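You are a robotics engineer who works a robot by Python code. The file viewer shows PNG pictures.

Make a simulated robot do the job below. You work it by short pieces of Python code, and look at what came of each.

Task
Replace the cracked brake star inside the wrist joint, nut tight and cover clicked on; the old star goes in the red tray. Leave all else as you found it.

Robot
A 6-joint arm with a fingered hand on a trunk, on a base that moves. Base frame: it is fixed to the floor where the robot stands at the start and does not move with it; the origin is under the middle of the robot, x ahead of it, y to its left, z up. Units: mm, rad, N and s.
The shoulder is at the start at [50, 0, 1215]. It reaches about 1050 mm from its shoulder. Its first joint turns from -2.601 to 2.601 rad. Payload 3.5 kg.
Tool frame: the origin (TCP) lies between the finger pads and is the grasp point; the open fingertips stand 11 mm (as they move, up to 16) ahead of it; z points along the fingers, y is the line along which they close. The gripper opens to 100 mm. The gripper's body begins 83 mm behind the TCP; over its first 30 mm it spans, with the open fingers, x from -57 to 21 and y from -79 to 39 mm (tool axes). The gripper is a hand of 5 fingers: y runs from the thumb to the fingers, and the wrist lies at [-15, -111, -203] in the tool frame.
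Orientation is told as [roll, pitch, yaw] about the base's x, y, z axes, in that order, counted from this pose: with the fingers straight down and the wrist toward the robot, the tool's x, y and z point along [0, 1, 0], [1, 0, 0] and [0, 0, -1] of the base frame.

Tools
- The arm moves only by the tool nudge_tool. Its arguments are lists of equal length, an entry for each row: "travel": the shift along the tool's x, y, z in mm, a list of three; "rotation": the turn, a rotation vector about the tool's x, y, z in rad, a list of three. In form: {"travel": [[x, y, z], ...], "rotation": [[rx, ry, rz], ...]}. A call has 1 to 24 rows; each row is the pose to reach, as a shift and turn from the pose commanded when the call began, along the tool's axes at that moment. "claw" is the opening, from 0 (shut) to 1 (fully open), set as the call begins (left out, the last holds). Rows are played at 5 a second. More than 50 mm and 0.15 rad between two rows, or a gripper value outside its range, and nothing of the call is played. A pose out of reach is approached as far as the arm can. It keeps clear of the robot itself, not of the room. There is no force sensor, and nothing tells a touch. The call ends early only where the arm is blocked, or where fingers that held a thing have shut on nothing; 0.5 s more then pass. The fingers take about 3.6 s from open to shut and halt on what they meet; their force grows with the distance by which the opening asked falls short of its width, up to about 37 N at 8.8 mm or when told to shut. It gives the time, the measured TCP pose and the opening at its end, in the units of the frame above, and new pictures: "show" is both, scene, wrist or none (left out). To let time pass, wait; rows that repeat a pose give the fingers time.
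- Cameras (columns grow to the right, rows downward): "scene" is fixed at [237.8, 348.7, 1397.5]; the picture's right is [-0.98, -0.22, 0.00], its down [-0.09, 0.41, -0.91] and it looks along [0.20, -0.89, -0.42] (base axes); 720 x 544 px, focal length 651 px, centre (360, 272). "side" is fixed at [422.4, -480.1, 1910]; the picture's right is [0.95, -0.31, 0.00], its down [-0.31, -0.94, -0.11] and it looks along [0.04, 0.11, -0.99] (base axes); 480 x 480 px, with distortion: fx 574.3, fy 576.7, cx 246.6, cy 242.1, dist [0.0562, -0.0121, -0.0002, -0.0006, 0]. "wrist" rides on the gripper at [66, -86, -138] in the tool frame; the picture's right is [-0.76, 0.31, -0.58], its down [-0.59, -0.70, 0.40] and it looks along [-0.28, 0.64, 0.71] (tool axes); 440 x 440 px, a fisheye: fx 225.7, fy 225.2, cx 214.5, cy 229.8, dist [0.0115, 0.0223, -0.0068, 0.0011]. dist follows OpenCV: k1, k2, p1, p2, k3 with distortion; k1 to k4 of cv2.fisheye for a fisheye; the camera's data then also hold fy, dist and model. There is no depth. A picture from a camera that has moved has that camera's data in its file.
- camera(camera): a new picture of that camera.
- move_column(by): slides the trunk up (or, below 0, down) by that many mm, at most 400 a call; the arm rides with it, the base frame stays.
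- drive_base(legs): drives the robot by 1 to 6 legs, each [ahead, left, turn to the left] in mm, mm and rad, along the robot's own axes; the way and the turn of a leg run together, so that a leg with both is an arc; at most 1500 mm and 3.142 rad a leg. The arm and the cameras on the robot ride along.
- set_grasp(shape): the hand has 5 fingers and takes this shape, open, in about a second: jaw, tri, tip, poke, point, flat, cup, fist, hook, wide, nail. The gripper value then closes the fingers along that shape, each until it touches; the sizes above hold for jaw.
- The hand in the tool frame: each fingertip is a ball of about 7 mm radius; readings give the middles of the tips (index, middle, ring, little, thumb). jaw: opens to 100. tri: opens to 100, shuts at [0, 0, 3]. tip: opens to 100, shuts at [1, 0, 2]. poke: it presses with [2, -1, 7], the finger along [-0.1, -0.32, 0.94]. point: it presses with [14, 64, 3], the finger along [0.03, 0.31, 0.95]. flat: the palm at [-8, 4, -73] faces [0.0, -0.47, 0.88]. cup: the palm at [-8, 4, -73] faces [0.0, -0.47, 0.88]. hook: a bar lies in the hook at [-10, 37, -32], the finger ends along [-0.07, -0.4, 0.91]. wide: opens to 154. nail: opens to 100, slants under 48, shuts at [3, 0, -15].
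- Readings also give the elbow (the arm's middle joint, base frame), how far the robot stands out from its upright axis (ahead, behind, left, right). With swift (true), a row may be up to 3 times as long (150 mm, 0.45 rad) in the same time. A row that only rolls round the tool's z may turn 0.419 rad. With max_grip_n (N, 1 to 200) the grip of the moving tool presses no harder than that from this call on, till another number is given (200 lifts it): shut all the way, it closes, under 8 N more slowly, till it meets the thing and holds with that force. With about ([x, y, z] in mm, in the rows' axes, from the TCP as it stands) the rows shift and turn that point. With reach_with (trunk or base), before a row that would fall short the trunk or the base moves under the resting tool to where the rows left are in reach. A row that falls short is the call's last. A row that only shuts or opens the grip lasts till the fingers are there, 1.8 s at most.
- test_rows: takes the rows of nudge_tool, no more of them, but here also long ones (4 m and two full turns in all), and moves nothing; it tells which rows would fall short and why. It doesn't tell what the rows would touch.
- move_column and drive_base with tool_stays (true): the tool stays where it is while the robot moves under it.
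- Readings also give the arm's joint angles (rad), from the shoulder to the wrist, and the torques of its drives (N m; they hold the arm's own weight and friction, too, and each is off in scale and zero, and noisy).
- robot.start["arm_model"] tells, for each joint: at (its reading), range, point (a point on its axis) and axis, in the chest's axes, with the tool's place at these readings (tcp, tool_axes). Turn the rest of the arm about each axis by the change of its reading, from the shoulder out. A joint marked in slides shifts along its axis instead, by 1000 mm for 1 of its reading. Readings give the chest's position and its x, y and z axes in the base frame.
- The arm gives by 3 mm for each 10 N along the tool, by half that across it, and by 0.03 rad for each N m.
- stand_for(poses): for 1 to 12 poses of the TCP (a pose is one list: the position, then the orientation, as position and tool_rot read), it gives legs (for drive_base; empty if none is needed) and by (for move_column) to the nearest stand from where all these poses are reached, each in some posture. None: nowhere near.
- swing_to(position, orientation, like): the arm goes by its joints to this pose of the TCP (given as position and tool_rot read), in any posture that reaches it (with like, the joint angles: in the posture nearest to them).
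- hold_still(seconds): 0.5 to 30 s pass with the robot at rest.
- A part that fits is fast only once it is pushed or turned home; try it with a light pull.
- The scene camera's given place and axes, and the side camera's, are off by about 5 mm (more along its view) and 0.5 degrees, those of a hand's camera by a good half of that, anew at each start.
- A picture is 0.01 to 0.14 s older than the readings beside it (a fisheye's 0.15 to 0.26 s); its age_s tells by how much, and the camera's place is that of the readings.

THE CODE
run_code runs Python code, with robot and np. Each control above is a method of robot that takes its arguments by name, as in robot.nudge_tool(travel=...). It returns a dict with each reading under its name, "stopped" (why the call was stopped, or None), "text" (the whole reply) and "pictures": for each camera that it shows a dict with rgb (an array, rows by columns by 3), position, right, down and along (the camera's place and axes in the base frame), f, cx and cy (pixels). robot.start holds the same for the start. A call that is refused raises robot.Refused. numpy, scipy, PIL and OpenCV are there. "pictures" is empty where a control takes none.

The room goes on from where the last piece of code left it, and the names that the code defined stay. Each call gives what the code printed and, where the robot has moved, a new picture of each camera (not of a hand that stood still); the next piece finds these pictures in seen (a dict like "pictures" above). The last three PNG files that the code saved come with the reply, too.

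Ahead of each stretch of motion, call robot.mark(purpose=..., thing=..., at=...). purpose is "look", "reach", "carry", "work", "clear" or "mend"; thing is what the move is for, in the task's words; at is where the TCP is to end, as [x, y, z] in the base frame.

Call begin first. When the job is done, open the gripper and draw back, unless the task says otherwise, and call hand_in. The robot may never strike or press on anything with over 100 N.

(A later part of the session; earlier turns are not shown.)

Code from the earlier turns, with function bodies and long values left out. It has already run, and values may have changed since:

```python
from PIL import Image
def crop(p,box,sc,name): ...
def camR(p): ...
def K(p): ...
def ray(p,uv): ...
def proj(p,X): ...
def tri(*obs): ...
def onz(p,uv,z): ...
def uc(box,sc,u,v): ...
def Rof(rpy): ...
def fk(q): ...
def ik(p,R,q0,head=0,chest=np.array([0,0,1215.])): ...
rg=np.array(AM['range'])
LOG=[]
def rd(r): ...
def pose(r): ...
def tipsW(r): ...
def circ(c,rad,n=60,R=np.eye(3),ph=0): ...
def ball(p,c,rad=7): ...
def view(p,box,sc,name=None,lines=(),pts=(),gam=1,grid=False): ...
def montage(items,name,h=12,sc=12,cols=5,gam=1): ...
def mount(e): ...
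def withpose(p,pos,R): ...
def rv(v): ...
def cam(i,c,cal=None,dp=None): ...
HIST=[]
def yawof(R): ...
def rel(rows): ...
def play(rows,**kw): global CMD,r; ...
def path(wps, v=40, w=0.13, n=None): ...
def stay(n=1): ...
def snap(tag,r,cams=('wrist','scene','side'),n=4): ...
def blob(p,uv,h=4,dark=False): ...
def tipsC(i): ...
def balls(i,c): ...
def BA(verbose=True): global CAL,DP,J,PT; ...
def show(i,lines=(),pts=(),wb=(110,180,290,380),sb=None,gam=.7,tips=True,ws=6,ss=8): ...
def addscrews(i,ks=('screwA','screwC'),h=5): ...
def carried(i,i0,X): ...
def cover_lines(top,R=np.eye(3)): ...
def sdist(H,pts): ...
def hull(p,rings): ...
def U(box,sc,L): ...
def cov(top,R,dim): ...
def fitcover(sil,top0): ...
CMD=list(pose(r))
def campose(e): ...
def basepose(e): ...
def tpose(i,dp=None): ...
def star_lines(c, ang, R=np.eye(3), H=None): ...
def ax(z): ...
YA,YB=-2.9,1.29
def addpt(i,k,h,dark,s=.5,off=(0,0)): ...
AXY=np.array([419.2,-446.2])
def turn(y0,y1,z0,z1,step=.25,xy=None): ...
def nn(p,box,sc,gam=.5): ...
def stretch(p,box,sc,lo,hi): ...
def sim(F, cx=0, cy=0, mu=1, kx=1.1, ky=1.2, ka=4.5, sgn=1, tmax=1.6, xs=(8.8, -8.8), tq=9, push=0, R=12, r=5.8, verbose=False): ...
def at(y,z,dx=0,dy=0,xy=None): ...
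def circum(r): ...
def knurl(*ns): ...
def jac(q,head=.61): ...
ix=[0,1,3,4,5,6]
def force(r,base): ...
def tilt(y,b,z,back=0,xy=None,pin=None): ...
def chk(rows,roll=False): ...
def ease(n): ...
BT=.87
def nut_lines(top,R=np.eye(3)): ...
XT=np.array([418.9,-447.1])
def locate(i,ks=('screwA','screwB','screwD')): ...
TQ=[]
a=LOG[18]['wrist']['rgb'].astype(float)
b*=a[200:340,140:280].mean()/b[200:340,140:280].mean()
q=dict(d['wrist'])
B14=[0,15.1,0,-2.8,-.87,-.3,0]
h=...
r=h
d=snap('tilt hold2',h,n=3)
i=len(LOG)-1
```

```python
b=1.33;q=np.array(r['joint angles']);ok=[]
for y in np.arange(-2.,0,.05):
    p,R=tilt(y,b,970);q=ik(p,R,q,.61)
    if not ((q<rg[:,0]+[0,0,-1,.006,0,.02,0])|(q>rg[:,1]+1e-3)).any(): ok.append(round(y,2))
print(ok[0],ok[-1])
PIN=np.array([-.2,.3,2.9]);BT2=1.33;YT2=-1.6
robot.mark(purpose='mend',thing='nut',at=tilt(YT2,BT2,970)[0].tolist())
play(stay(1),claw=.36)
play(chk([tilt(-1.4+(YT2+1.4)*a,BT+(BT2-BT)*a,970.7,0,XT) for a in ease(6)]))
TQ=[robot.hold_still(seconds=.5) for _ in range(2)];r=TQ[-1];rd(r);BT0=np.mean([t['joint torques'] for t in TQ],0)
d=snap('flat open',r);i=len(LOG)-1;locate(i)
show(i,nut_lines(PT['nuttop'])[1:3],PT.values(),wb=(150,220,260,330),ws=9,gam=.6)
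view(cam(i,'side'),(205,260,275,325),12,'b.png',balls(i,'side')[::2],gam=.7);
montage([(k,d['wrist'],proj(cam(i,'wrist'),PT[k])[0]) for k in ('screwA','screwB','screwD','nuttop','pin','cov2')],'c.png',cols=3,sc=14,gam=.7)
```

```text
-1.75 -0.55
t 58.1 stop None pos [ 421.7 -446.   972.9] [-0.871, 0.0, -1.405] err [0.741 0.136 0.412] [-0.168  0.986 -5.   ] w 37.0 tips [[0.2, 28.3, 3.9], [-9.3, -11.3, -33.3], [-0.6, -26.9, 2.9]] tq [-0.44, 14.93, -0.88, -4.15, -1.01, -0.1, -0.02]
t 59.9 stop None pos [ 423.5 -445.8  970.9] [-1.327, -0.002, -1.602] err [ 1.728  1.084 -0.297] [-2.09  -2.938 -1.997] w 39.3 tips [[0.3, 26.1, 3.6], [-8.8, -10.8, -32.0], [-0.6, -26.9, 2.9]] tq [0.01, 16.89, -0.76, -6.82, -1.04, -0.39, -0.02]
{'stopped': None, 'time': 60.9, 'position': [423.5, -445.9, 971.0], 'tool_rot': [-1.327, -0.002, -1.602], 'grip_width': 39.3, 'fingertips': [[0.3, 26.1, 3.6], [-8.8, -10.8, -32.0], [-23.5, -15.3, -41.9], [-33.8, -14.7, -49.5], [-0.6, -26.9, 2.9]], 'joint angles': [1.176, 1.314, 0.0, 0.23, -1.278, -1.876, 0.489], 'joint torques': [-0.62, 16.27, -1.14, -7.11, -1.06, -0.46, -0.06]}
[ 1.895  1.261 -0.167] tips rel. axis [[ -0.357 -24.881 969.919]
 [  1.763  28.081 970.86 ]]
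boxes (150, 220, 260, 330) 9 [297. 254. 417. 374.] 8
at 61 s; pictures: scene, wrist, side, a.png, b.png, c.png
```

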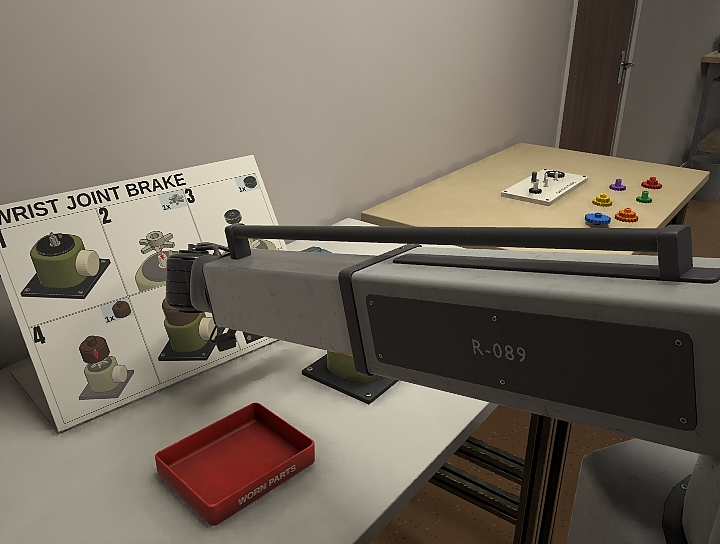

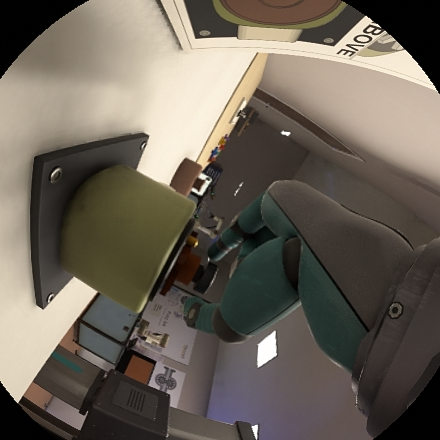

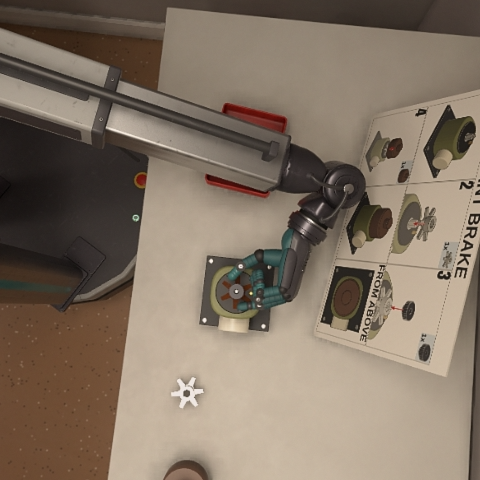

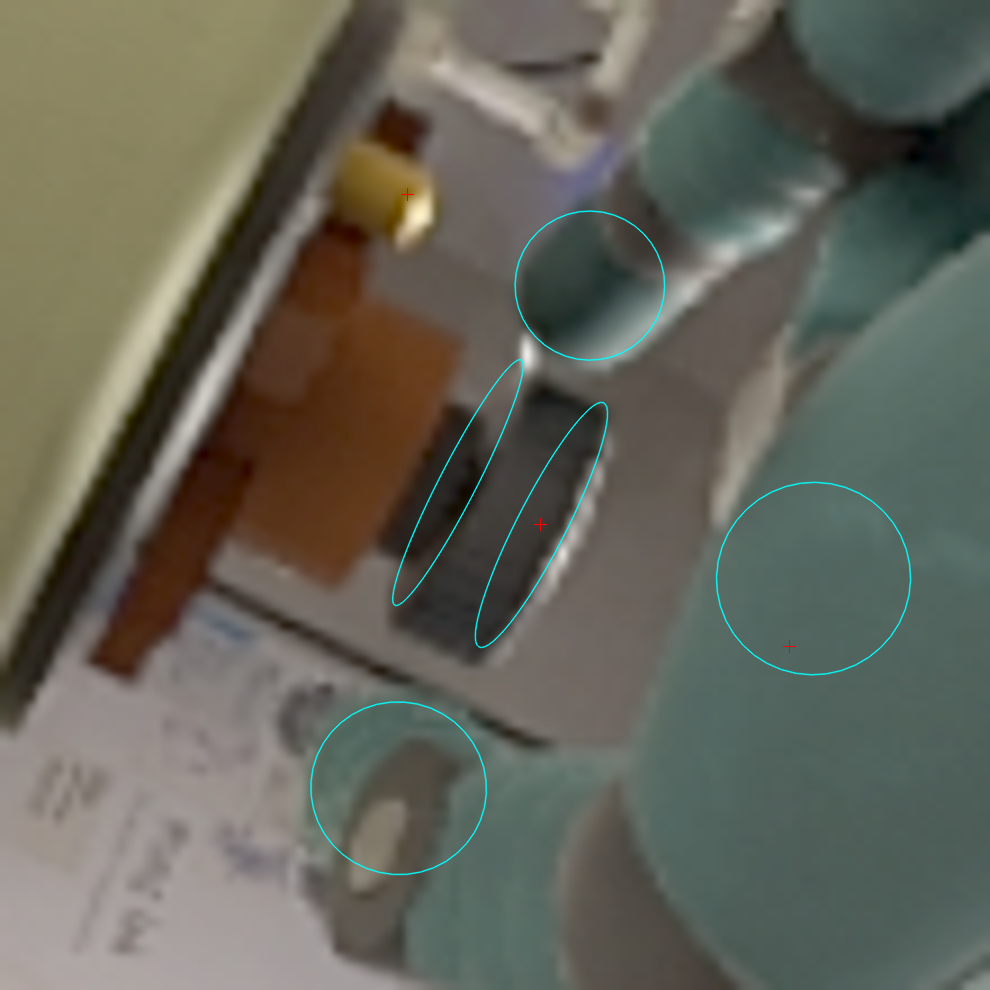

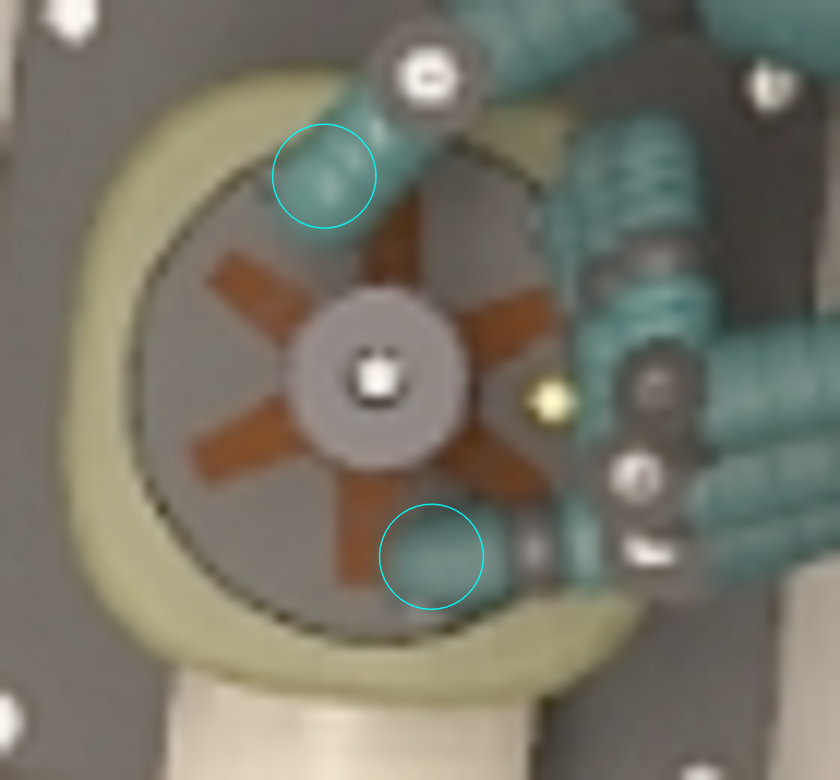

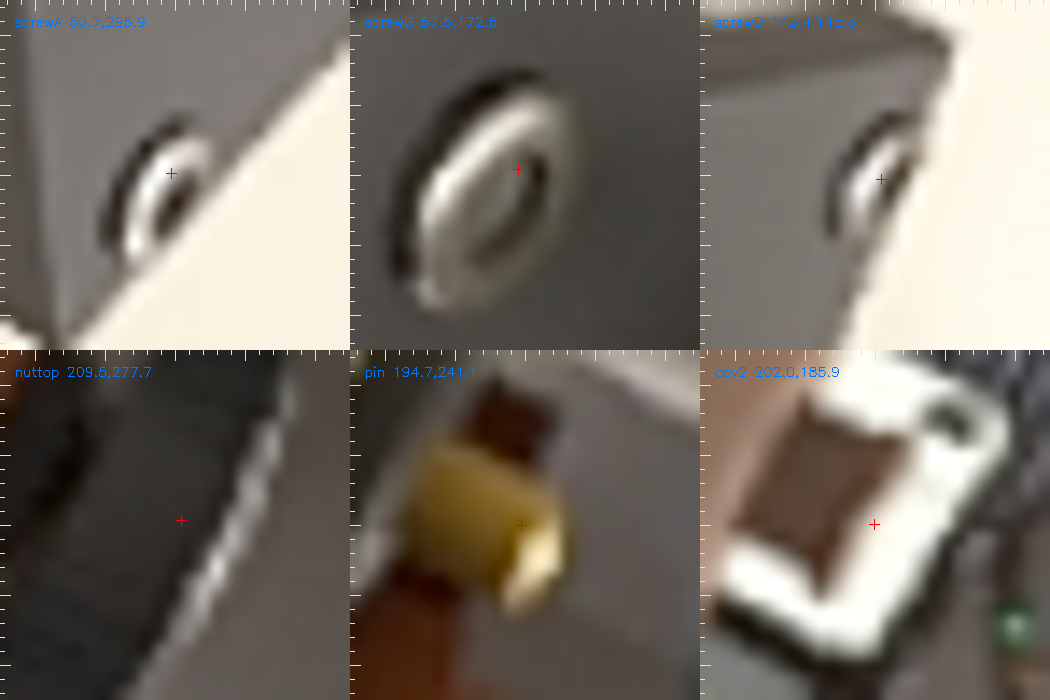

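```python
def meas(n=2):
    global r
    T=[robot.hold_still(seconds=.5) for _ in range(n)];r=dict(T[-1]);r['joint torques']=np.mean([t['joint torques'] for t in T],0);return r
def wrench(r,base):
    Jm=jac(r['joint angles']);dt=(np.array(r['joint torques'])-np.array(base))[ix];w=np.array([.7,1.,2,.2,.4]);p,R=pose(r)
    F=np.linalg.lstsq(Jm[:5,:3]/w[:,None],dt[:5]/w,rcond=None)[0];c=R.T@(ax(970)-p)/1000;up=R.T@[0,0,1]
    print('F tool',F.round(1),'T',((dt[5]-Jm[5,:3]@F-Jm[5,3:]@np.cross(c,F))/(Jm[5,3:]@up)).round(2),'nut in tool',(c*1000).round(1),'tips',r['fingertips'][0],r['fingertips'][4],'dt',dt)
robot.mark(purpose='work',thing='nut',at=CMD[0].tolist())
play([tilt(YT2,BT2,970.3,-.7,XT)]*3,claw=0);meas(2);wrench(r,BT0)
d=snap('flat grip',r,n=2);i0=len(LOG)-1;locate(i0)
play(chk([tilt(YT2+.27*a,BT2,970.3,-.7,XT) for a in ease(4)]));meas(1);wrench(r,BT0+[0,-.8,0,0,0,0,0])
d=snap('flat turn',r,n=2);i=len(LOG)-1;locate(i)
Image.fromarray(np.hstack([view(cam(n,'side'),(210,260,270,325),12,None,balls(n,'side')[::2],gam=.7) for n in (i0,i)])).save('b.png')
Image.fromarray(np.hstack([view(cam(n,'wrist'),(165,230,245,320),9,None,gam=.6) for n in (i0,i)])).save('a.png')
```

```text
t 63.2 stop None pos [ 422.4 -444.1  970.5] [-1.33, -0.002, -1.603] err [ 1.308  2.764 -0.13 ] [-1.999  0.061 -3.   ] w 19.1 tips [[1.4, 16.7, 2.9], [-7.6, -16.6, -44.2], [0.4, -14.8, 1.7]] tq [1.02, 17.19, -0.99, -4.83, -1.56, 0.61, 0.07]
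F tool [ 0.5  5.1 -1. ] T -0.21 nut in tool [-0.1  2.8  2.6] tips [1.4, 16.7, 2.9] [0.4, -14.8, 1.7] dt [ 1.49   0.8    2.985 -0.47   1.135  0.125]
[ 1.851  2.258 -0.794] tips rel. axis [[  0.091 -14.487 967.803]
 [  2.126  16.963 969.018]]
t 65.4 stop None pos [ 422.2 -444.   970.5] [-1.326, 0.004, -1.345] err [ 1.25   2.288 -0.13 ] [  4.816  -2.967 -15.008] w 21.3 tips [[0.0, 18.3, 3.4], [-8.7, -16.2, -49.5], [0.9, -13.0, 0.6]] tq [2.12, 16.91, -1.34, -3.92, -2.17, 0.89, -0.06]
F tool [-1.7  7.8  0.3] T -0.14 nut in tool [-0.3  2.1  3. ] tips [-0.5, 19.1, 3.2] [0.5, -14.5, 1.2] dt [ 2.455  2.35   3.285 -1.05   1.345  0.06 ]
[ 1.365  2.85  -0.06 ] tips rel. axis [[  3.666 -16.049 970.189]
 [ -1.741  17.187 969.862]]
at 66 s; pictures: scene, wrist, side, b.png, a.png
```

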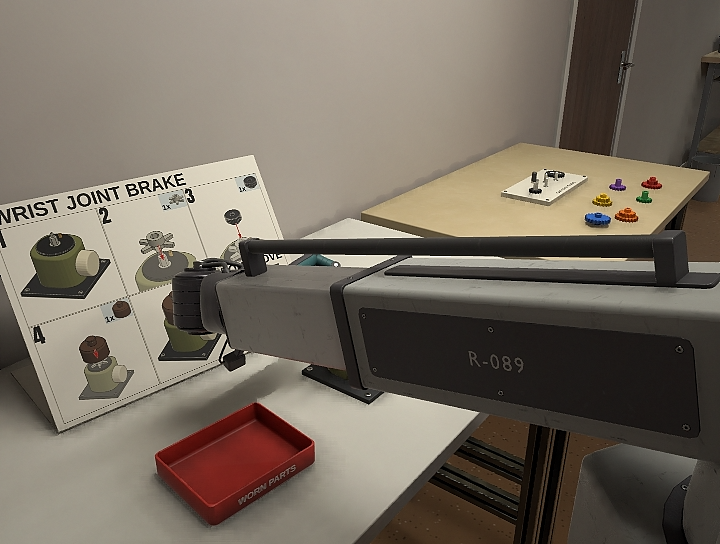

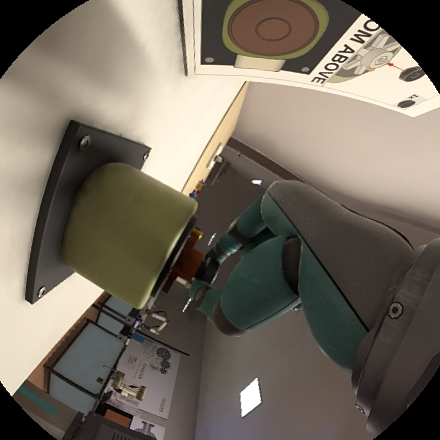

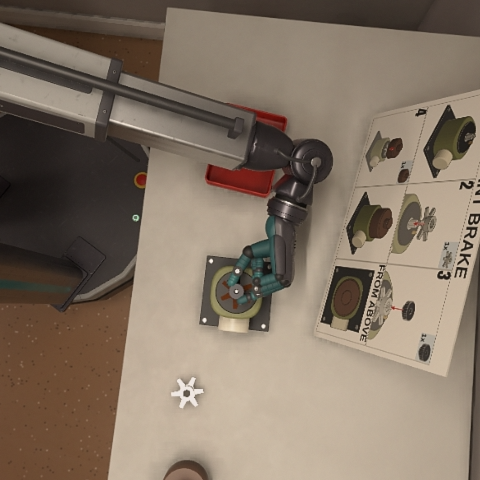

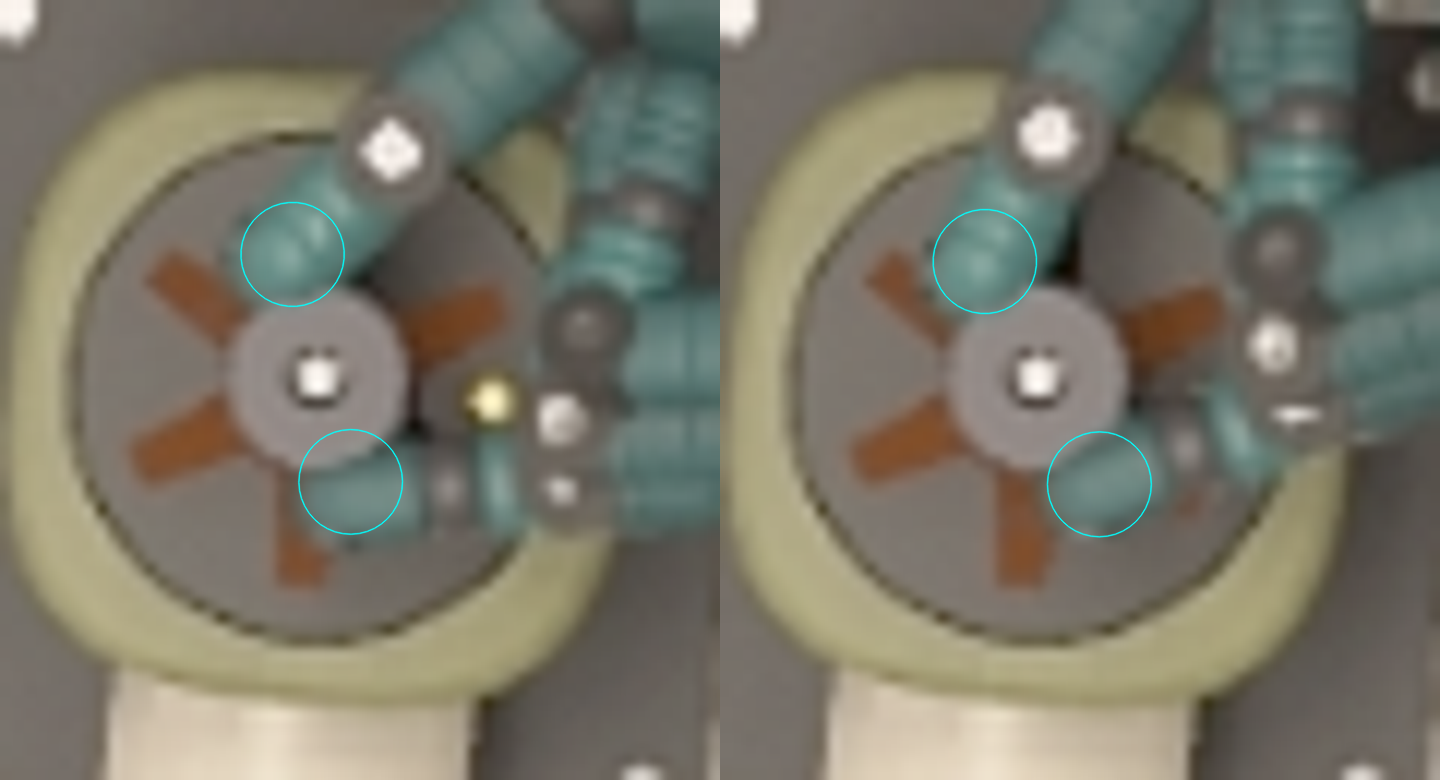

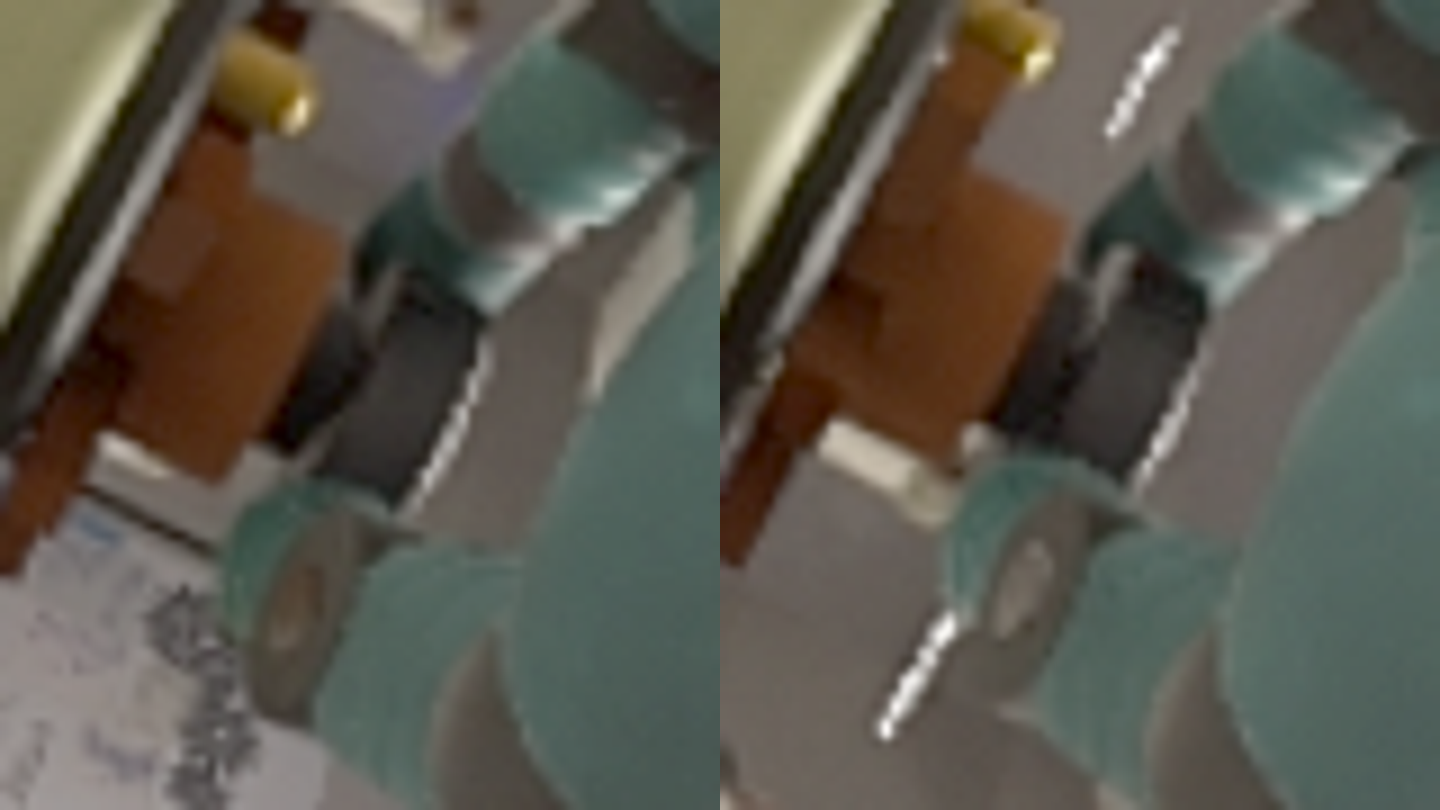

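```python
PIN=np.array([-.2,.8,2.9])
play(chk([tilt(YT2+.27+.73*a,BT2,970.3+.4*a,-.7,XT) for a in ease(8)]));meas(1);wrench(r,BT0+[0,-3,0,0,0,0,0])
d=snap('flat turn2',r,n=6);i=len(LOG)-1;locate(i)
Image.fromarray(np.hstack([view(cam(n,'side'),(210,260,270,325),12,None,balls(n,'side')[::2],gam=.7) for n in (i-1,i)])).save('b.png')
Image.fromarray(np.hstack([view(cam(n,'wrist'),(165,230,245,320),9,None,gam=.6) for n in (i0,i)])).save('a.png')
```

```text
t 67.9 stop None pos [ 420.6 -442.7  971.1] [-1.33, -0.003, -0.604] err [1.127 2.146 0.07 ] [-1.699 -2.473 -4.   ] w 21.3 tips [[-0.2, 18.6, 3.3], [-8.7, -16.2, -49.5], [-1.0, -14.3, 1.6]] tq [-0.79, 15.03, -1.18, -4.61, -1.83, 0.56, 0.02]
F tool [-1.5  5.1  0.6] T -0.46 nut in tool [0.2 1.7 3.9] tips [-0.2, 18.6, 3.3] [-1.0, -14.3, 1.6] dt [-0.115  1.38   2.795 -0.72   1.025  0.09 ]
[ 0.615  1.615 -0.29 ] tips rel. axis [[ 13.758  -9.752 970.181]
 [-12.486  10.145 971.298]]
at 68 s; pictures: scene, wrist, side, b.png, a.png
```

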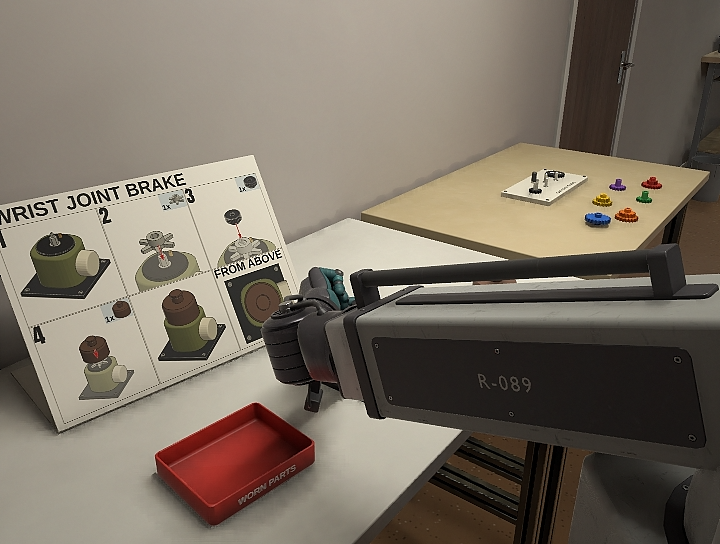

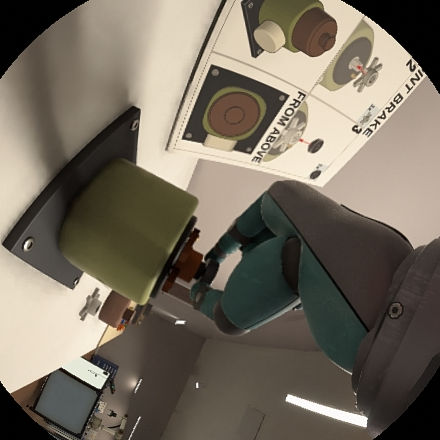

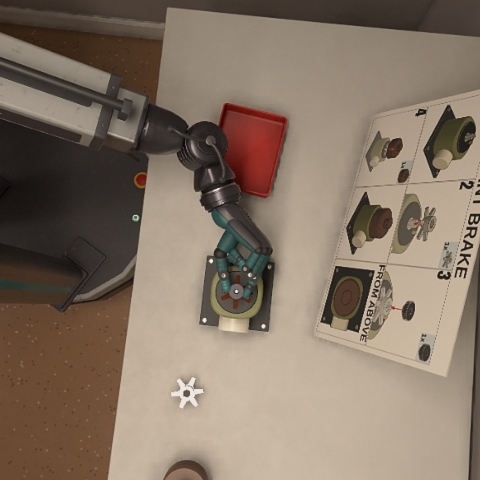

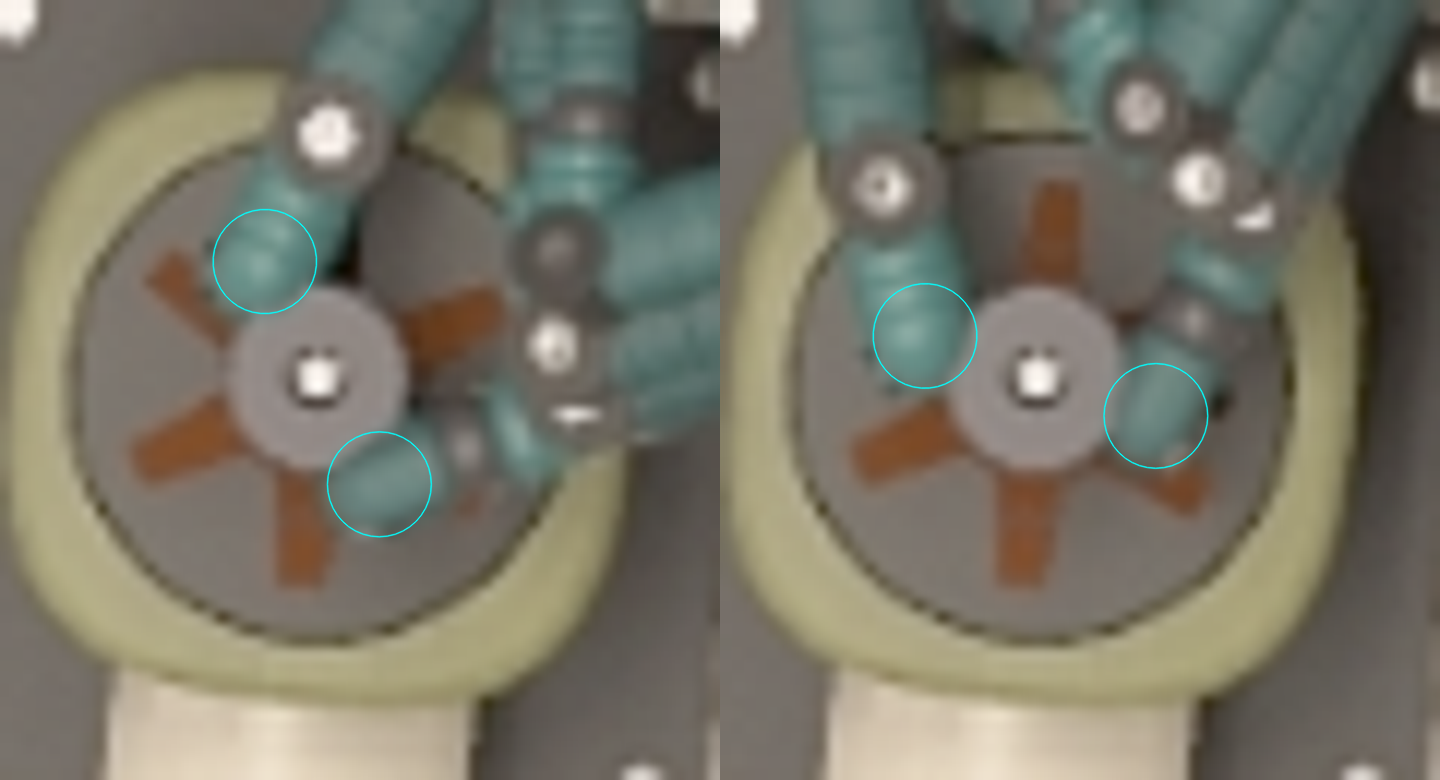

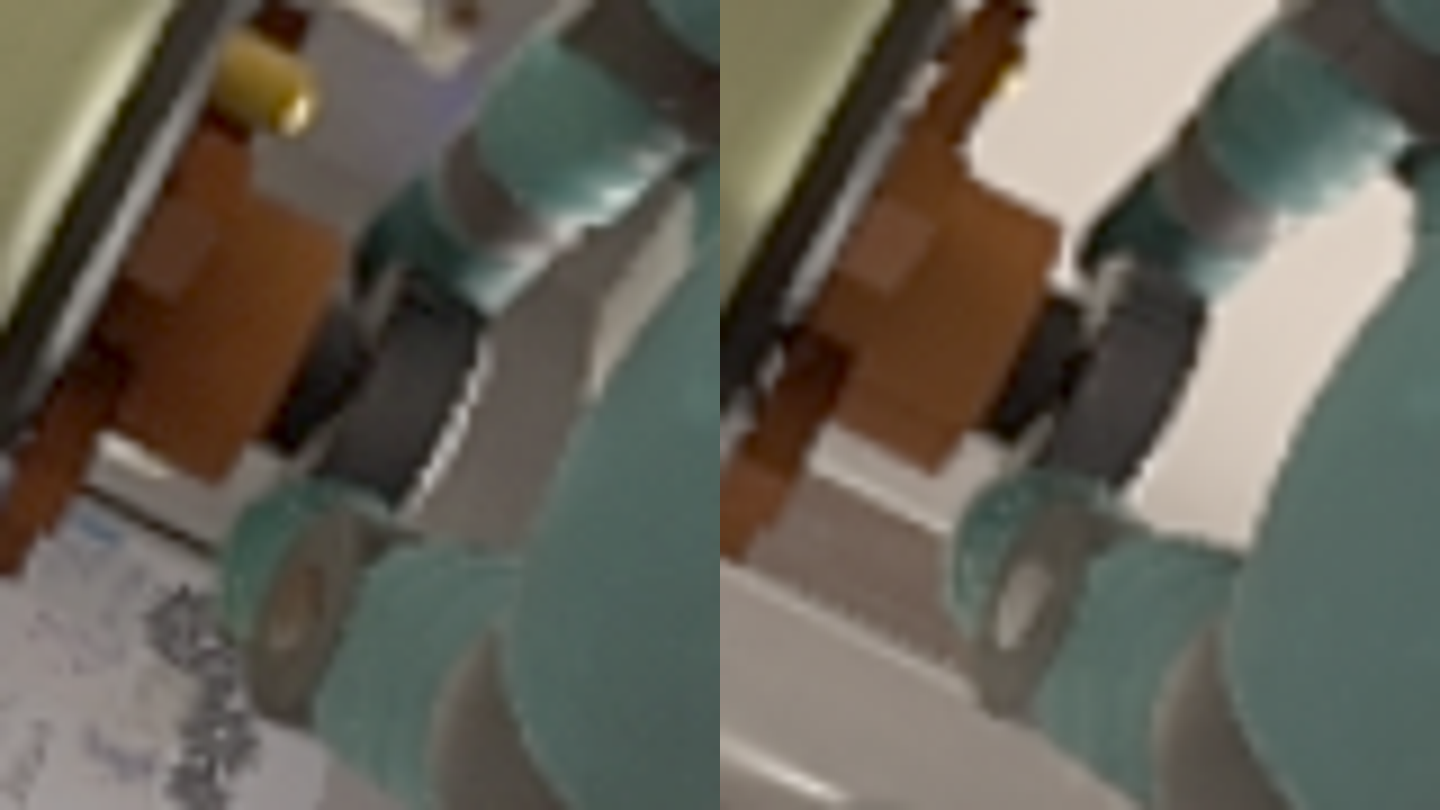

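```python
robot.mark(purpose='reach',thing='nut',at=[*AXY,973.5])
play(stay(1),claw=.36)
PIN=np.array([-.2,.5,2.9])
rows=[tilt(-.6+(YA+.6)*a,BT2*(1-a),970.7,0,XT+(np.array([418.9,-446.8])-XT)*a) for a in ease(21)]
play(chk(rows));meas(1);B29=r['joint torques']
d=snap('back2',r,n=4);i=len(LOG)-1;knurl(15,i)
addscrews(i,('screwD','screwB'),7);addpt(i,'pin',6,False);addpt(i,'star',6,True,.3);BA(False);locate(i)
Image.fromarray(np.hstack([nn(LOG[n]['scene'],(340,290,382,326),14) for n in (15,i)])).save('a.png')
```

```text
t 70.4 stop None pos [ 421.6 -444.4  970.9] [-1.33, 0.002, -0.602] err [ 2.127  0.446 -0.13 ] [ 1.131  1.65  -2.   ] w 38.7 tips [[0.0, 24.9, 3.9], [-9.1, -12.7, -33.3], [-0.8, -26.3, 2.9]] tq [-0.21, 11.99, -1.14, -10.3, -0.86, -0.33, -0.05]
t 75.1 stop None pos [ 421.1 -448.1  973.5] [0.002, -0.001, -2.904] err [ 1.667 -1.225 -0.1  ] [-2.18   0.497 -3.999] w 38.5 tips [[0.0, 24.9, 3.9], [-9.1, -12.7, -33.3], [-0.8, -26.3, 2.9]] tq [-0.3, 15.49, -1.34, -1.16, -0.67, -0.34, -0.13]
15
[[210 210 210 218 230 244 254 229 233 234 232 229 254 241 221 211 209]
 [208 215 238 229 169  94   0   1   1   3   1   1   0  88 243 252 228]
 [222 251 153   0   8  24  37  41  39  42  40  39  33  17   4   0 204]
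 [213  66   4  33  40  42  46  42  54  44  35  46  46  42  39  27   0]
 [180   0  39  46  45  44  52   0   0   0   0   0  48  42  41  40  30]
 [150   5  45  44  43  44  45  47   9  11   9  33  47  41  40  42  39]
 [160   0  23  21  44  51  50  50  50  48  49  46  44  45  37  36  25]
 [158   1  25  24  24  17   4  18  22  23   8  30  32  24  28  22  18]
 [151   0  24  25  27  27  25  40  26  27  27  25  25  24  25  25  29]
 [  9  11  17  12  24  42  25  46  41  33  32  40  39  27  23   2   3]
 [ 21  18  17  17  15   2   0   0   0   0   0   0   1   7   3   5   5]]
25
[[210 211 213 224 236 251 255 231 232 232 233 229 254 247 237 219 210]
 [211 220 244 189 161   0   1   1   2   1   1   1   0 101  77 239 243]
 [226 225 160   0  15  33  40  39  41  39  41  41  36  27  14   0  78]
 [253   0  15  34  42  44  46  49  54  45  35  38  46  44  42  35   4]
 [194   2  42  44  42  43  42   4   0   0   0   4  48  42  43  43  35]
 [140   7  43  43  42  44  46  44  16  11  29  31  45  43  43  43  44]
 [147   0  15  24  42  42  53  51  49  48  51  48  51  40  40  29  14]
 [147   0  16  17  15  13   2  11  16  26   9   9  19   9  31  15  11]
 [141   0  18  21  17  25  18  27  25  25  27  28  20  31  23  18   9]
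 [  0  14  15  12  34  26  25  24  39  30  42  27  33  20  17  18  19]
 [  8  22  23  12  11  21   1   0   0   0   0   0   3   7  18  19  17]]
25 screwD [ 98.773 267.262] [-1.104 -0.37 ]
25 screwB [135.611 359.873] [-2.353  0.078]
25 pin [170.035 293.041] [-1.459  0.202]
25 star [156.658 161.987] [-0.726 -0.524]
[ 0.591 -0.998 -0.046] tips rel. axis [[-24.097  -6.955 969.662]
 [ 25.426   6.065 970.647]]
at 76 s; pictures: scene, wrist, side, a.png
```

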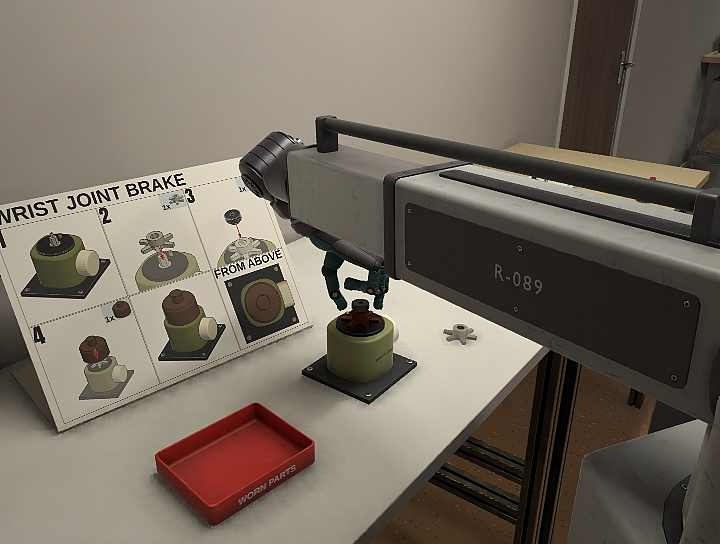

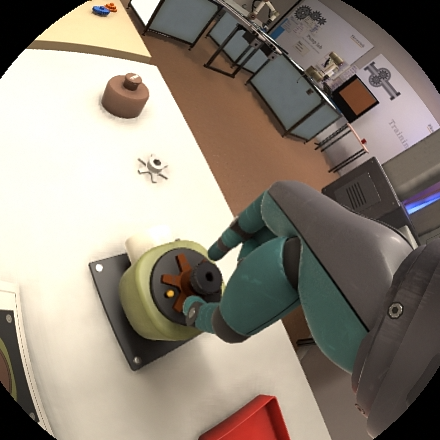

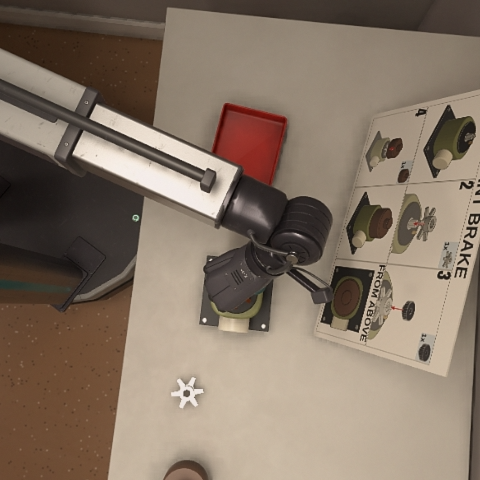

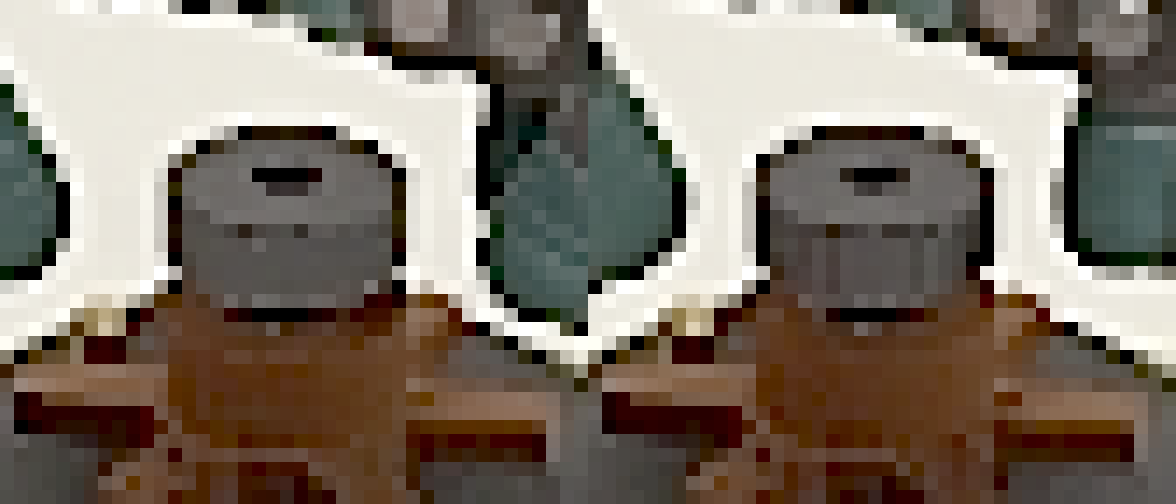

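```python
print(J)
AXY=np.array([418.8,-446.5])
robot.mark(purpose='work',thing='nut',at=[*AXY,974.6])
play(stay(1),claw=0,max_grip_n=15)
play(turn(YA,YA+.8,973.6,973.8))
if abs(r['fingertips'][4][0])<4:
    play(turn(YA+.8,YB,973.8,974.6))
meas(1);d=snap('spin1',r,n=4);i=len(LOG)-1;locate(i);knurl(i)
show(i,nut_lines(PT['nuttop']),PT.values(),wb=(150,225,250,325),ws=9,sb=(325,280,395,345),ss=14,gam=.5)
```

```text
[ 419.942 -446.869   -0.424   52.777  869.169]
t 77.7 stop None pos [ 420.9 -447.6  973.4] [0.0, -0.003, -2.902] err [ 1.467 -0.725 -0.2  ] [-0.715  2.914 -2.   ] w 18.5 tips [[1.7, 15.5, 4.1], [-9.8, -14.8, -38.6], [-0.2, -17.4, 2.5]] tq [-0.15, 17.05, -1.36, 0.22, -0.78, 0.06, 0.04]
t 79.1 stop None pos [ 418.7 -447.   972.7] [-0.004, -0.004, -2.101] err [-0.1 -0.5 -1.1] [-1.431  5.473 -1.008] w 19.4 tips [[1.7, 15.5, 4.1], [-7.7, -16.3, -47.6], [0.4, -18.6, 2.4]] tq [0.61, 14.23, -0.96, -2.13, -0.98, 0.18, -0.02]
t 82.5 stop None pos [ 420.1 -447.   973.8] [0.002, 0.0, 1.291] err [ 1.3 -0.5 -0.8] [0.553 1.922 1.   ] w 20.0 tips [[1.6, 17.4, 4.0], [-7.4, -15.3, -48.5], [2.7, -17.5, 2.6]] tq [1.59, 16.36, -0.97, -2.1, 0.22, -0.73, 0.04]
[ 1.65  -0.973 -0.058] tips rel. axis [[  3.81   16.564 970.583]
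 [ -6.953 -16.656 971.905]]
26
[[ 14  40  44  48  42  41  41  56  69  56  90  17  18  23  23  25  25]
 [  3  34  40  38  42  50  54  49  40  53  24  19  25  24  17  22  22]
 [ 54  41  48  41  38  39  43  41  43  81  30  24  26  24  28  25  20]
 [  0  20  30  44  48  40  44  47  32  60   1   0  28  24  26  27  23]
 [107  14  28  31  33  34  38  33  35  42   0   3  24  24  28  25  23]
 [ 77  21  30  29  31  31  31  31  24  94  17  33  27  23  26  22  17]
 [  0  27  38  36  30  30  48  50  51  49  43  39  81  74  68  57  29]
 [  0  29  34  41  43  29  50  49  32  51  52  43  49  12  22  27  35]
 [  0  30  35  32  31  37  32  36  32  43   4  16  18  21  27  29  36]
 [ 16  29  45  52  33  33  35  35  40  13   5   1   9  12  19  19  20]
 [ 39  39  30  26  37  32  36  37  37   0   0  19  31  46  17  21  20]]
boxes (150, 225, 250, 325) 9 [325 280 395 345] 14
at 83 s; pictures: scene, wrist, side, a.png, b.png
```

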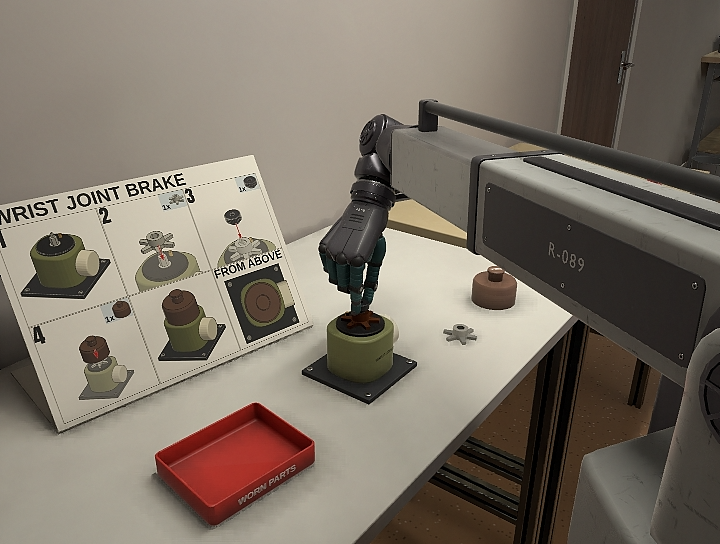

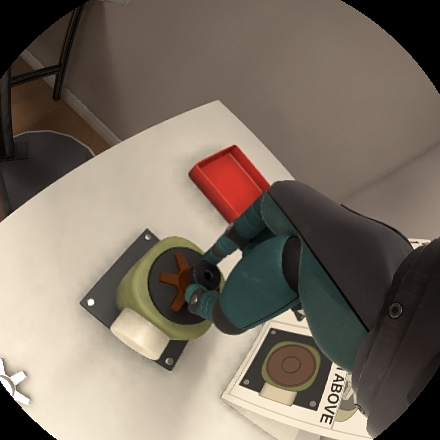

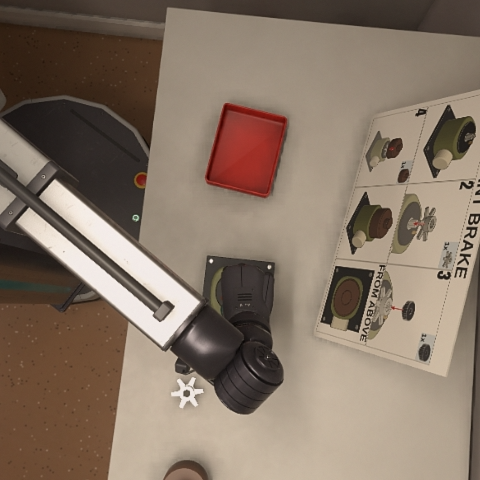

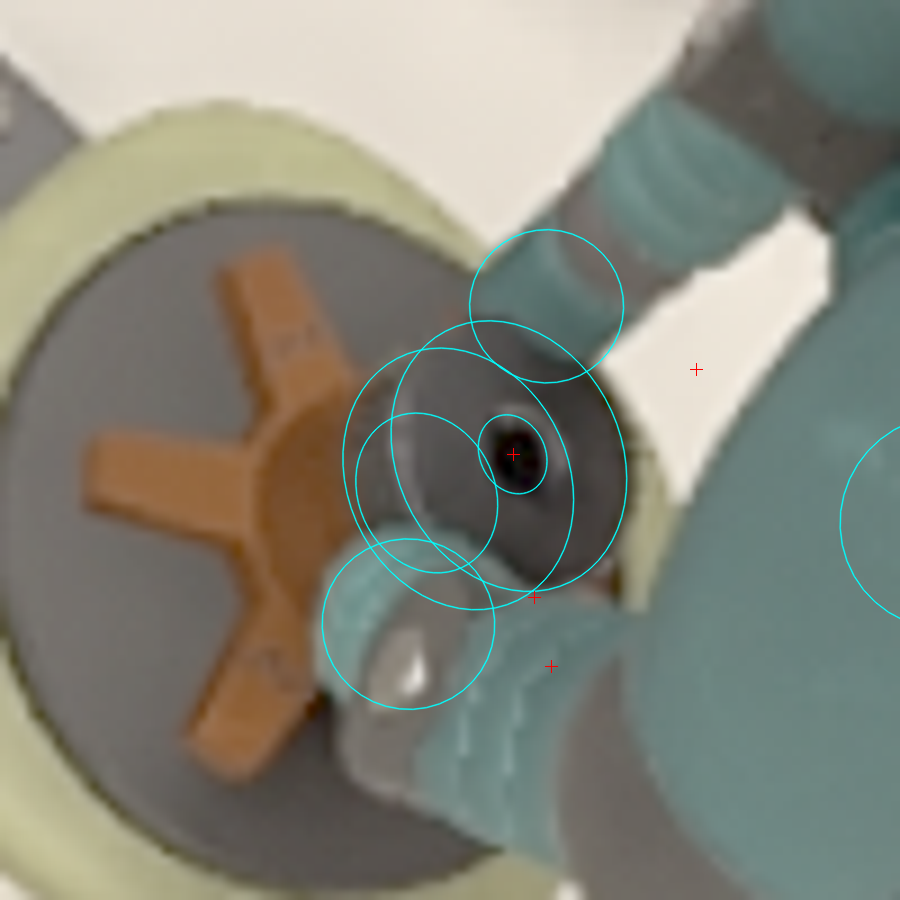

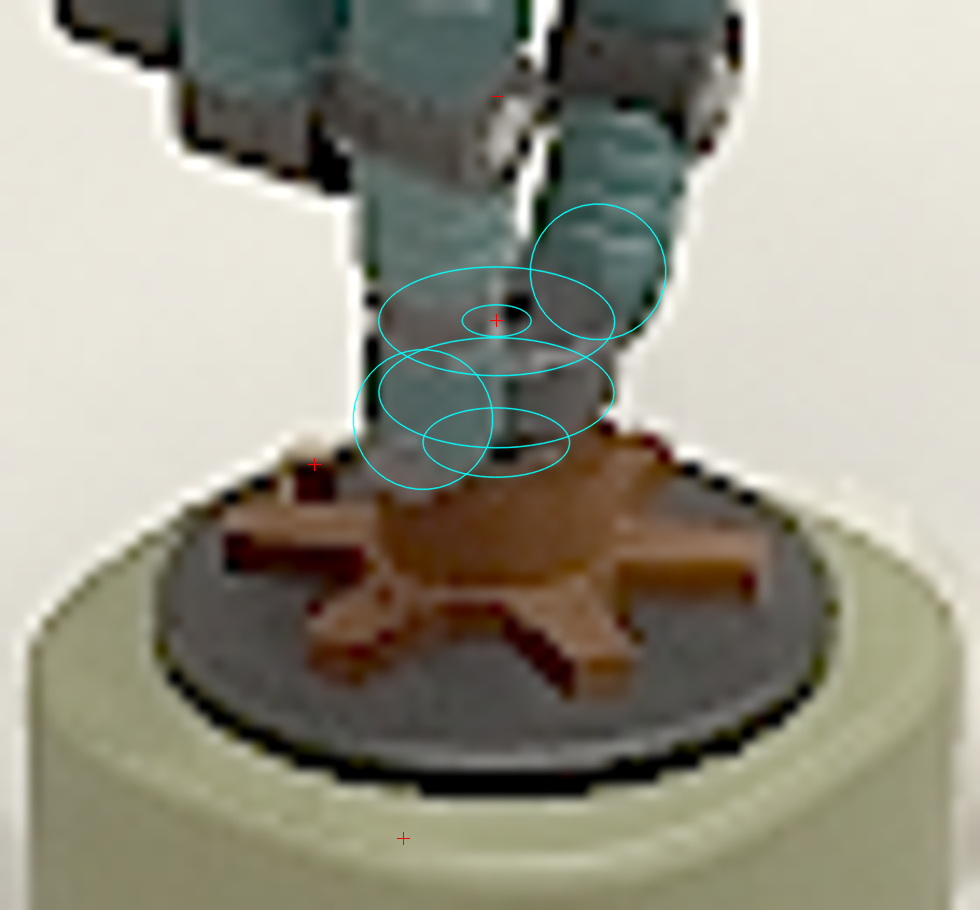

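```python
B13=r['joint torques'];print(B13)
play([at(YB,975.6),at(YB,976.8)]);meas(1);wrench(r,B13)
d=snap('pull1',r,n=4);i=len(LOG)-1;locate(i)
Image.fromarray(np.hstack([nn(LOG[n]['scene'],(345,288,377,324),15) for n in (9,i-1,i)])).save('a.png')
Image.fromarray(np.hstack([view(cam(n,'wrist'),(155,235,235,315),9,None,gam=.5) for n in (i-1,i)])).save('b.png')
```

```text
[ 0.89 17.18 -1.27 -1.58  0.06 -0.7   0.03]
t 83.5 stop None pos [ 419.6 -447.1  974.2] [0.001, -0.003, 1.286] err [ 0.8 -0.6 -2.6] [ 3.16   0.123 -3.998] w 20.0 tips [[1.6, 17.4, 4.0], [-7.4, -15.3, -48.5], [1.0, -17.7, 3.4]] tq [1.64, 18.04, -1.23, -1.5, 0.33, -0.73, 0.03]
F tool [-0.5 -0.6 -1.6] T 0.05 nut in tool [-0.2  0.3  4.2] tips [1.6, 17.4, 4.0] [1.0, -17.7, 3.4] dt [ 0.68  0.79  0.75  0.22  0.04 -0.05]
[ 1.335 -1.071 -1.858] tips rel. axis [[  3.523  16.461 970.983]
 [ -5.717 -17.408 971.503]]
at 84 s; pictures: scene, wrist, side, a.png, b.png
```

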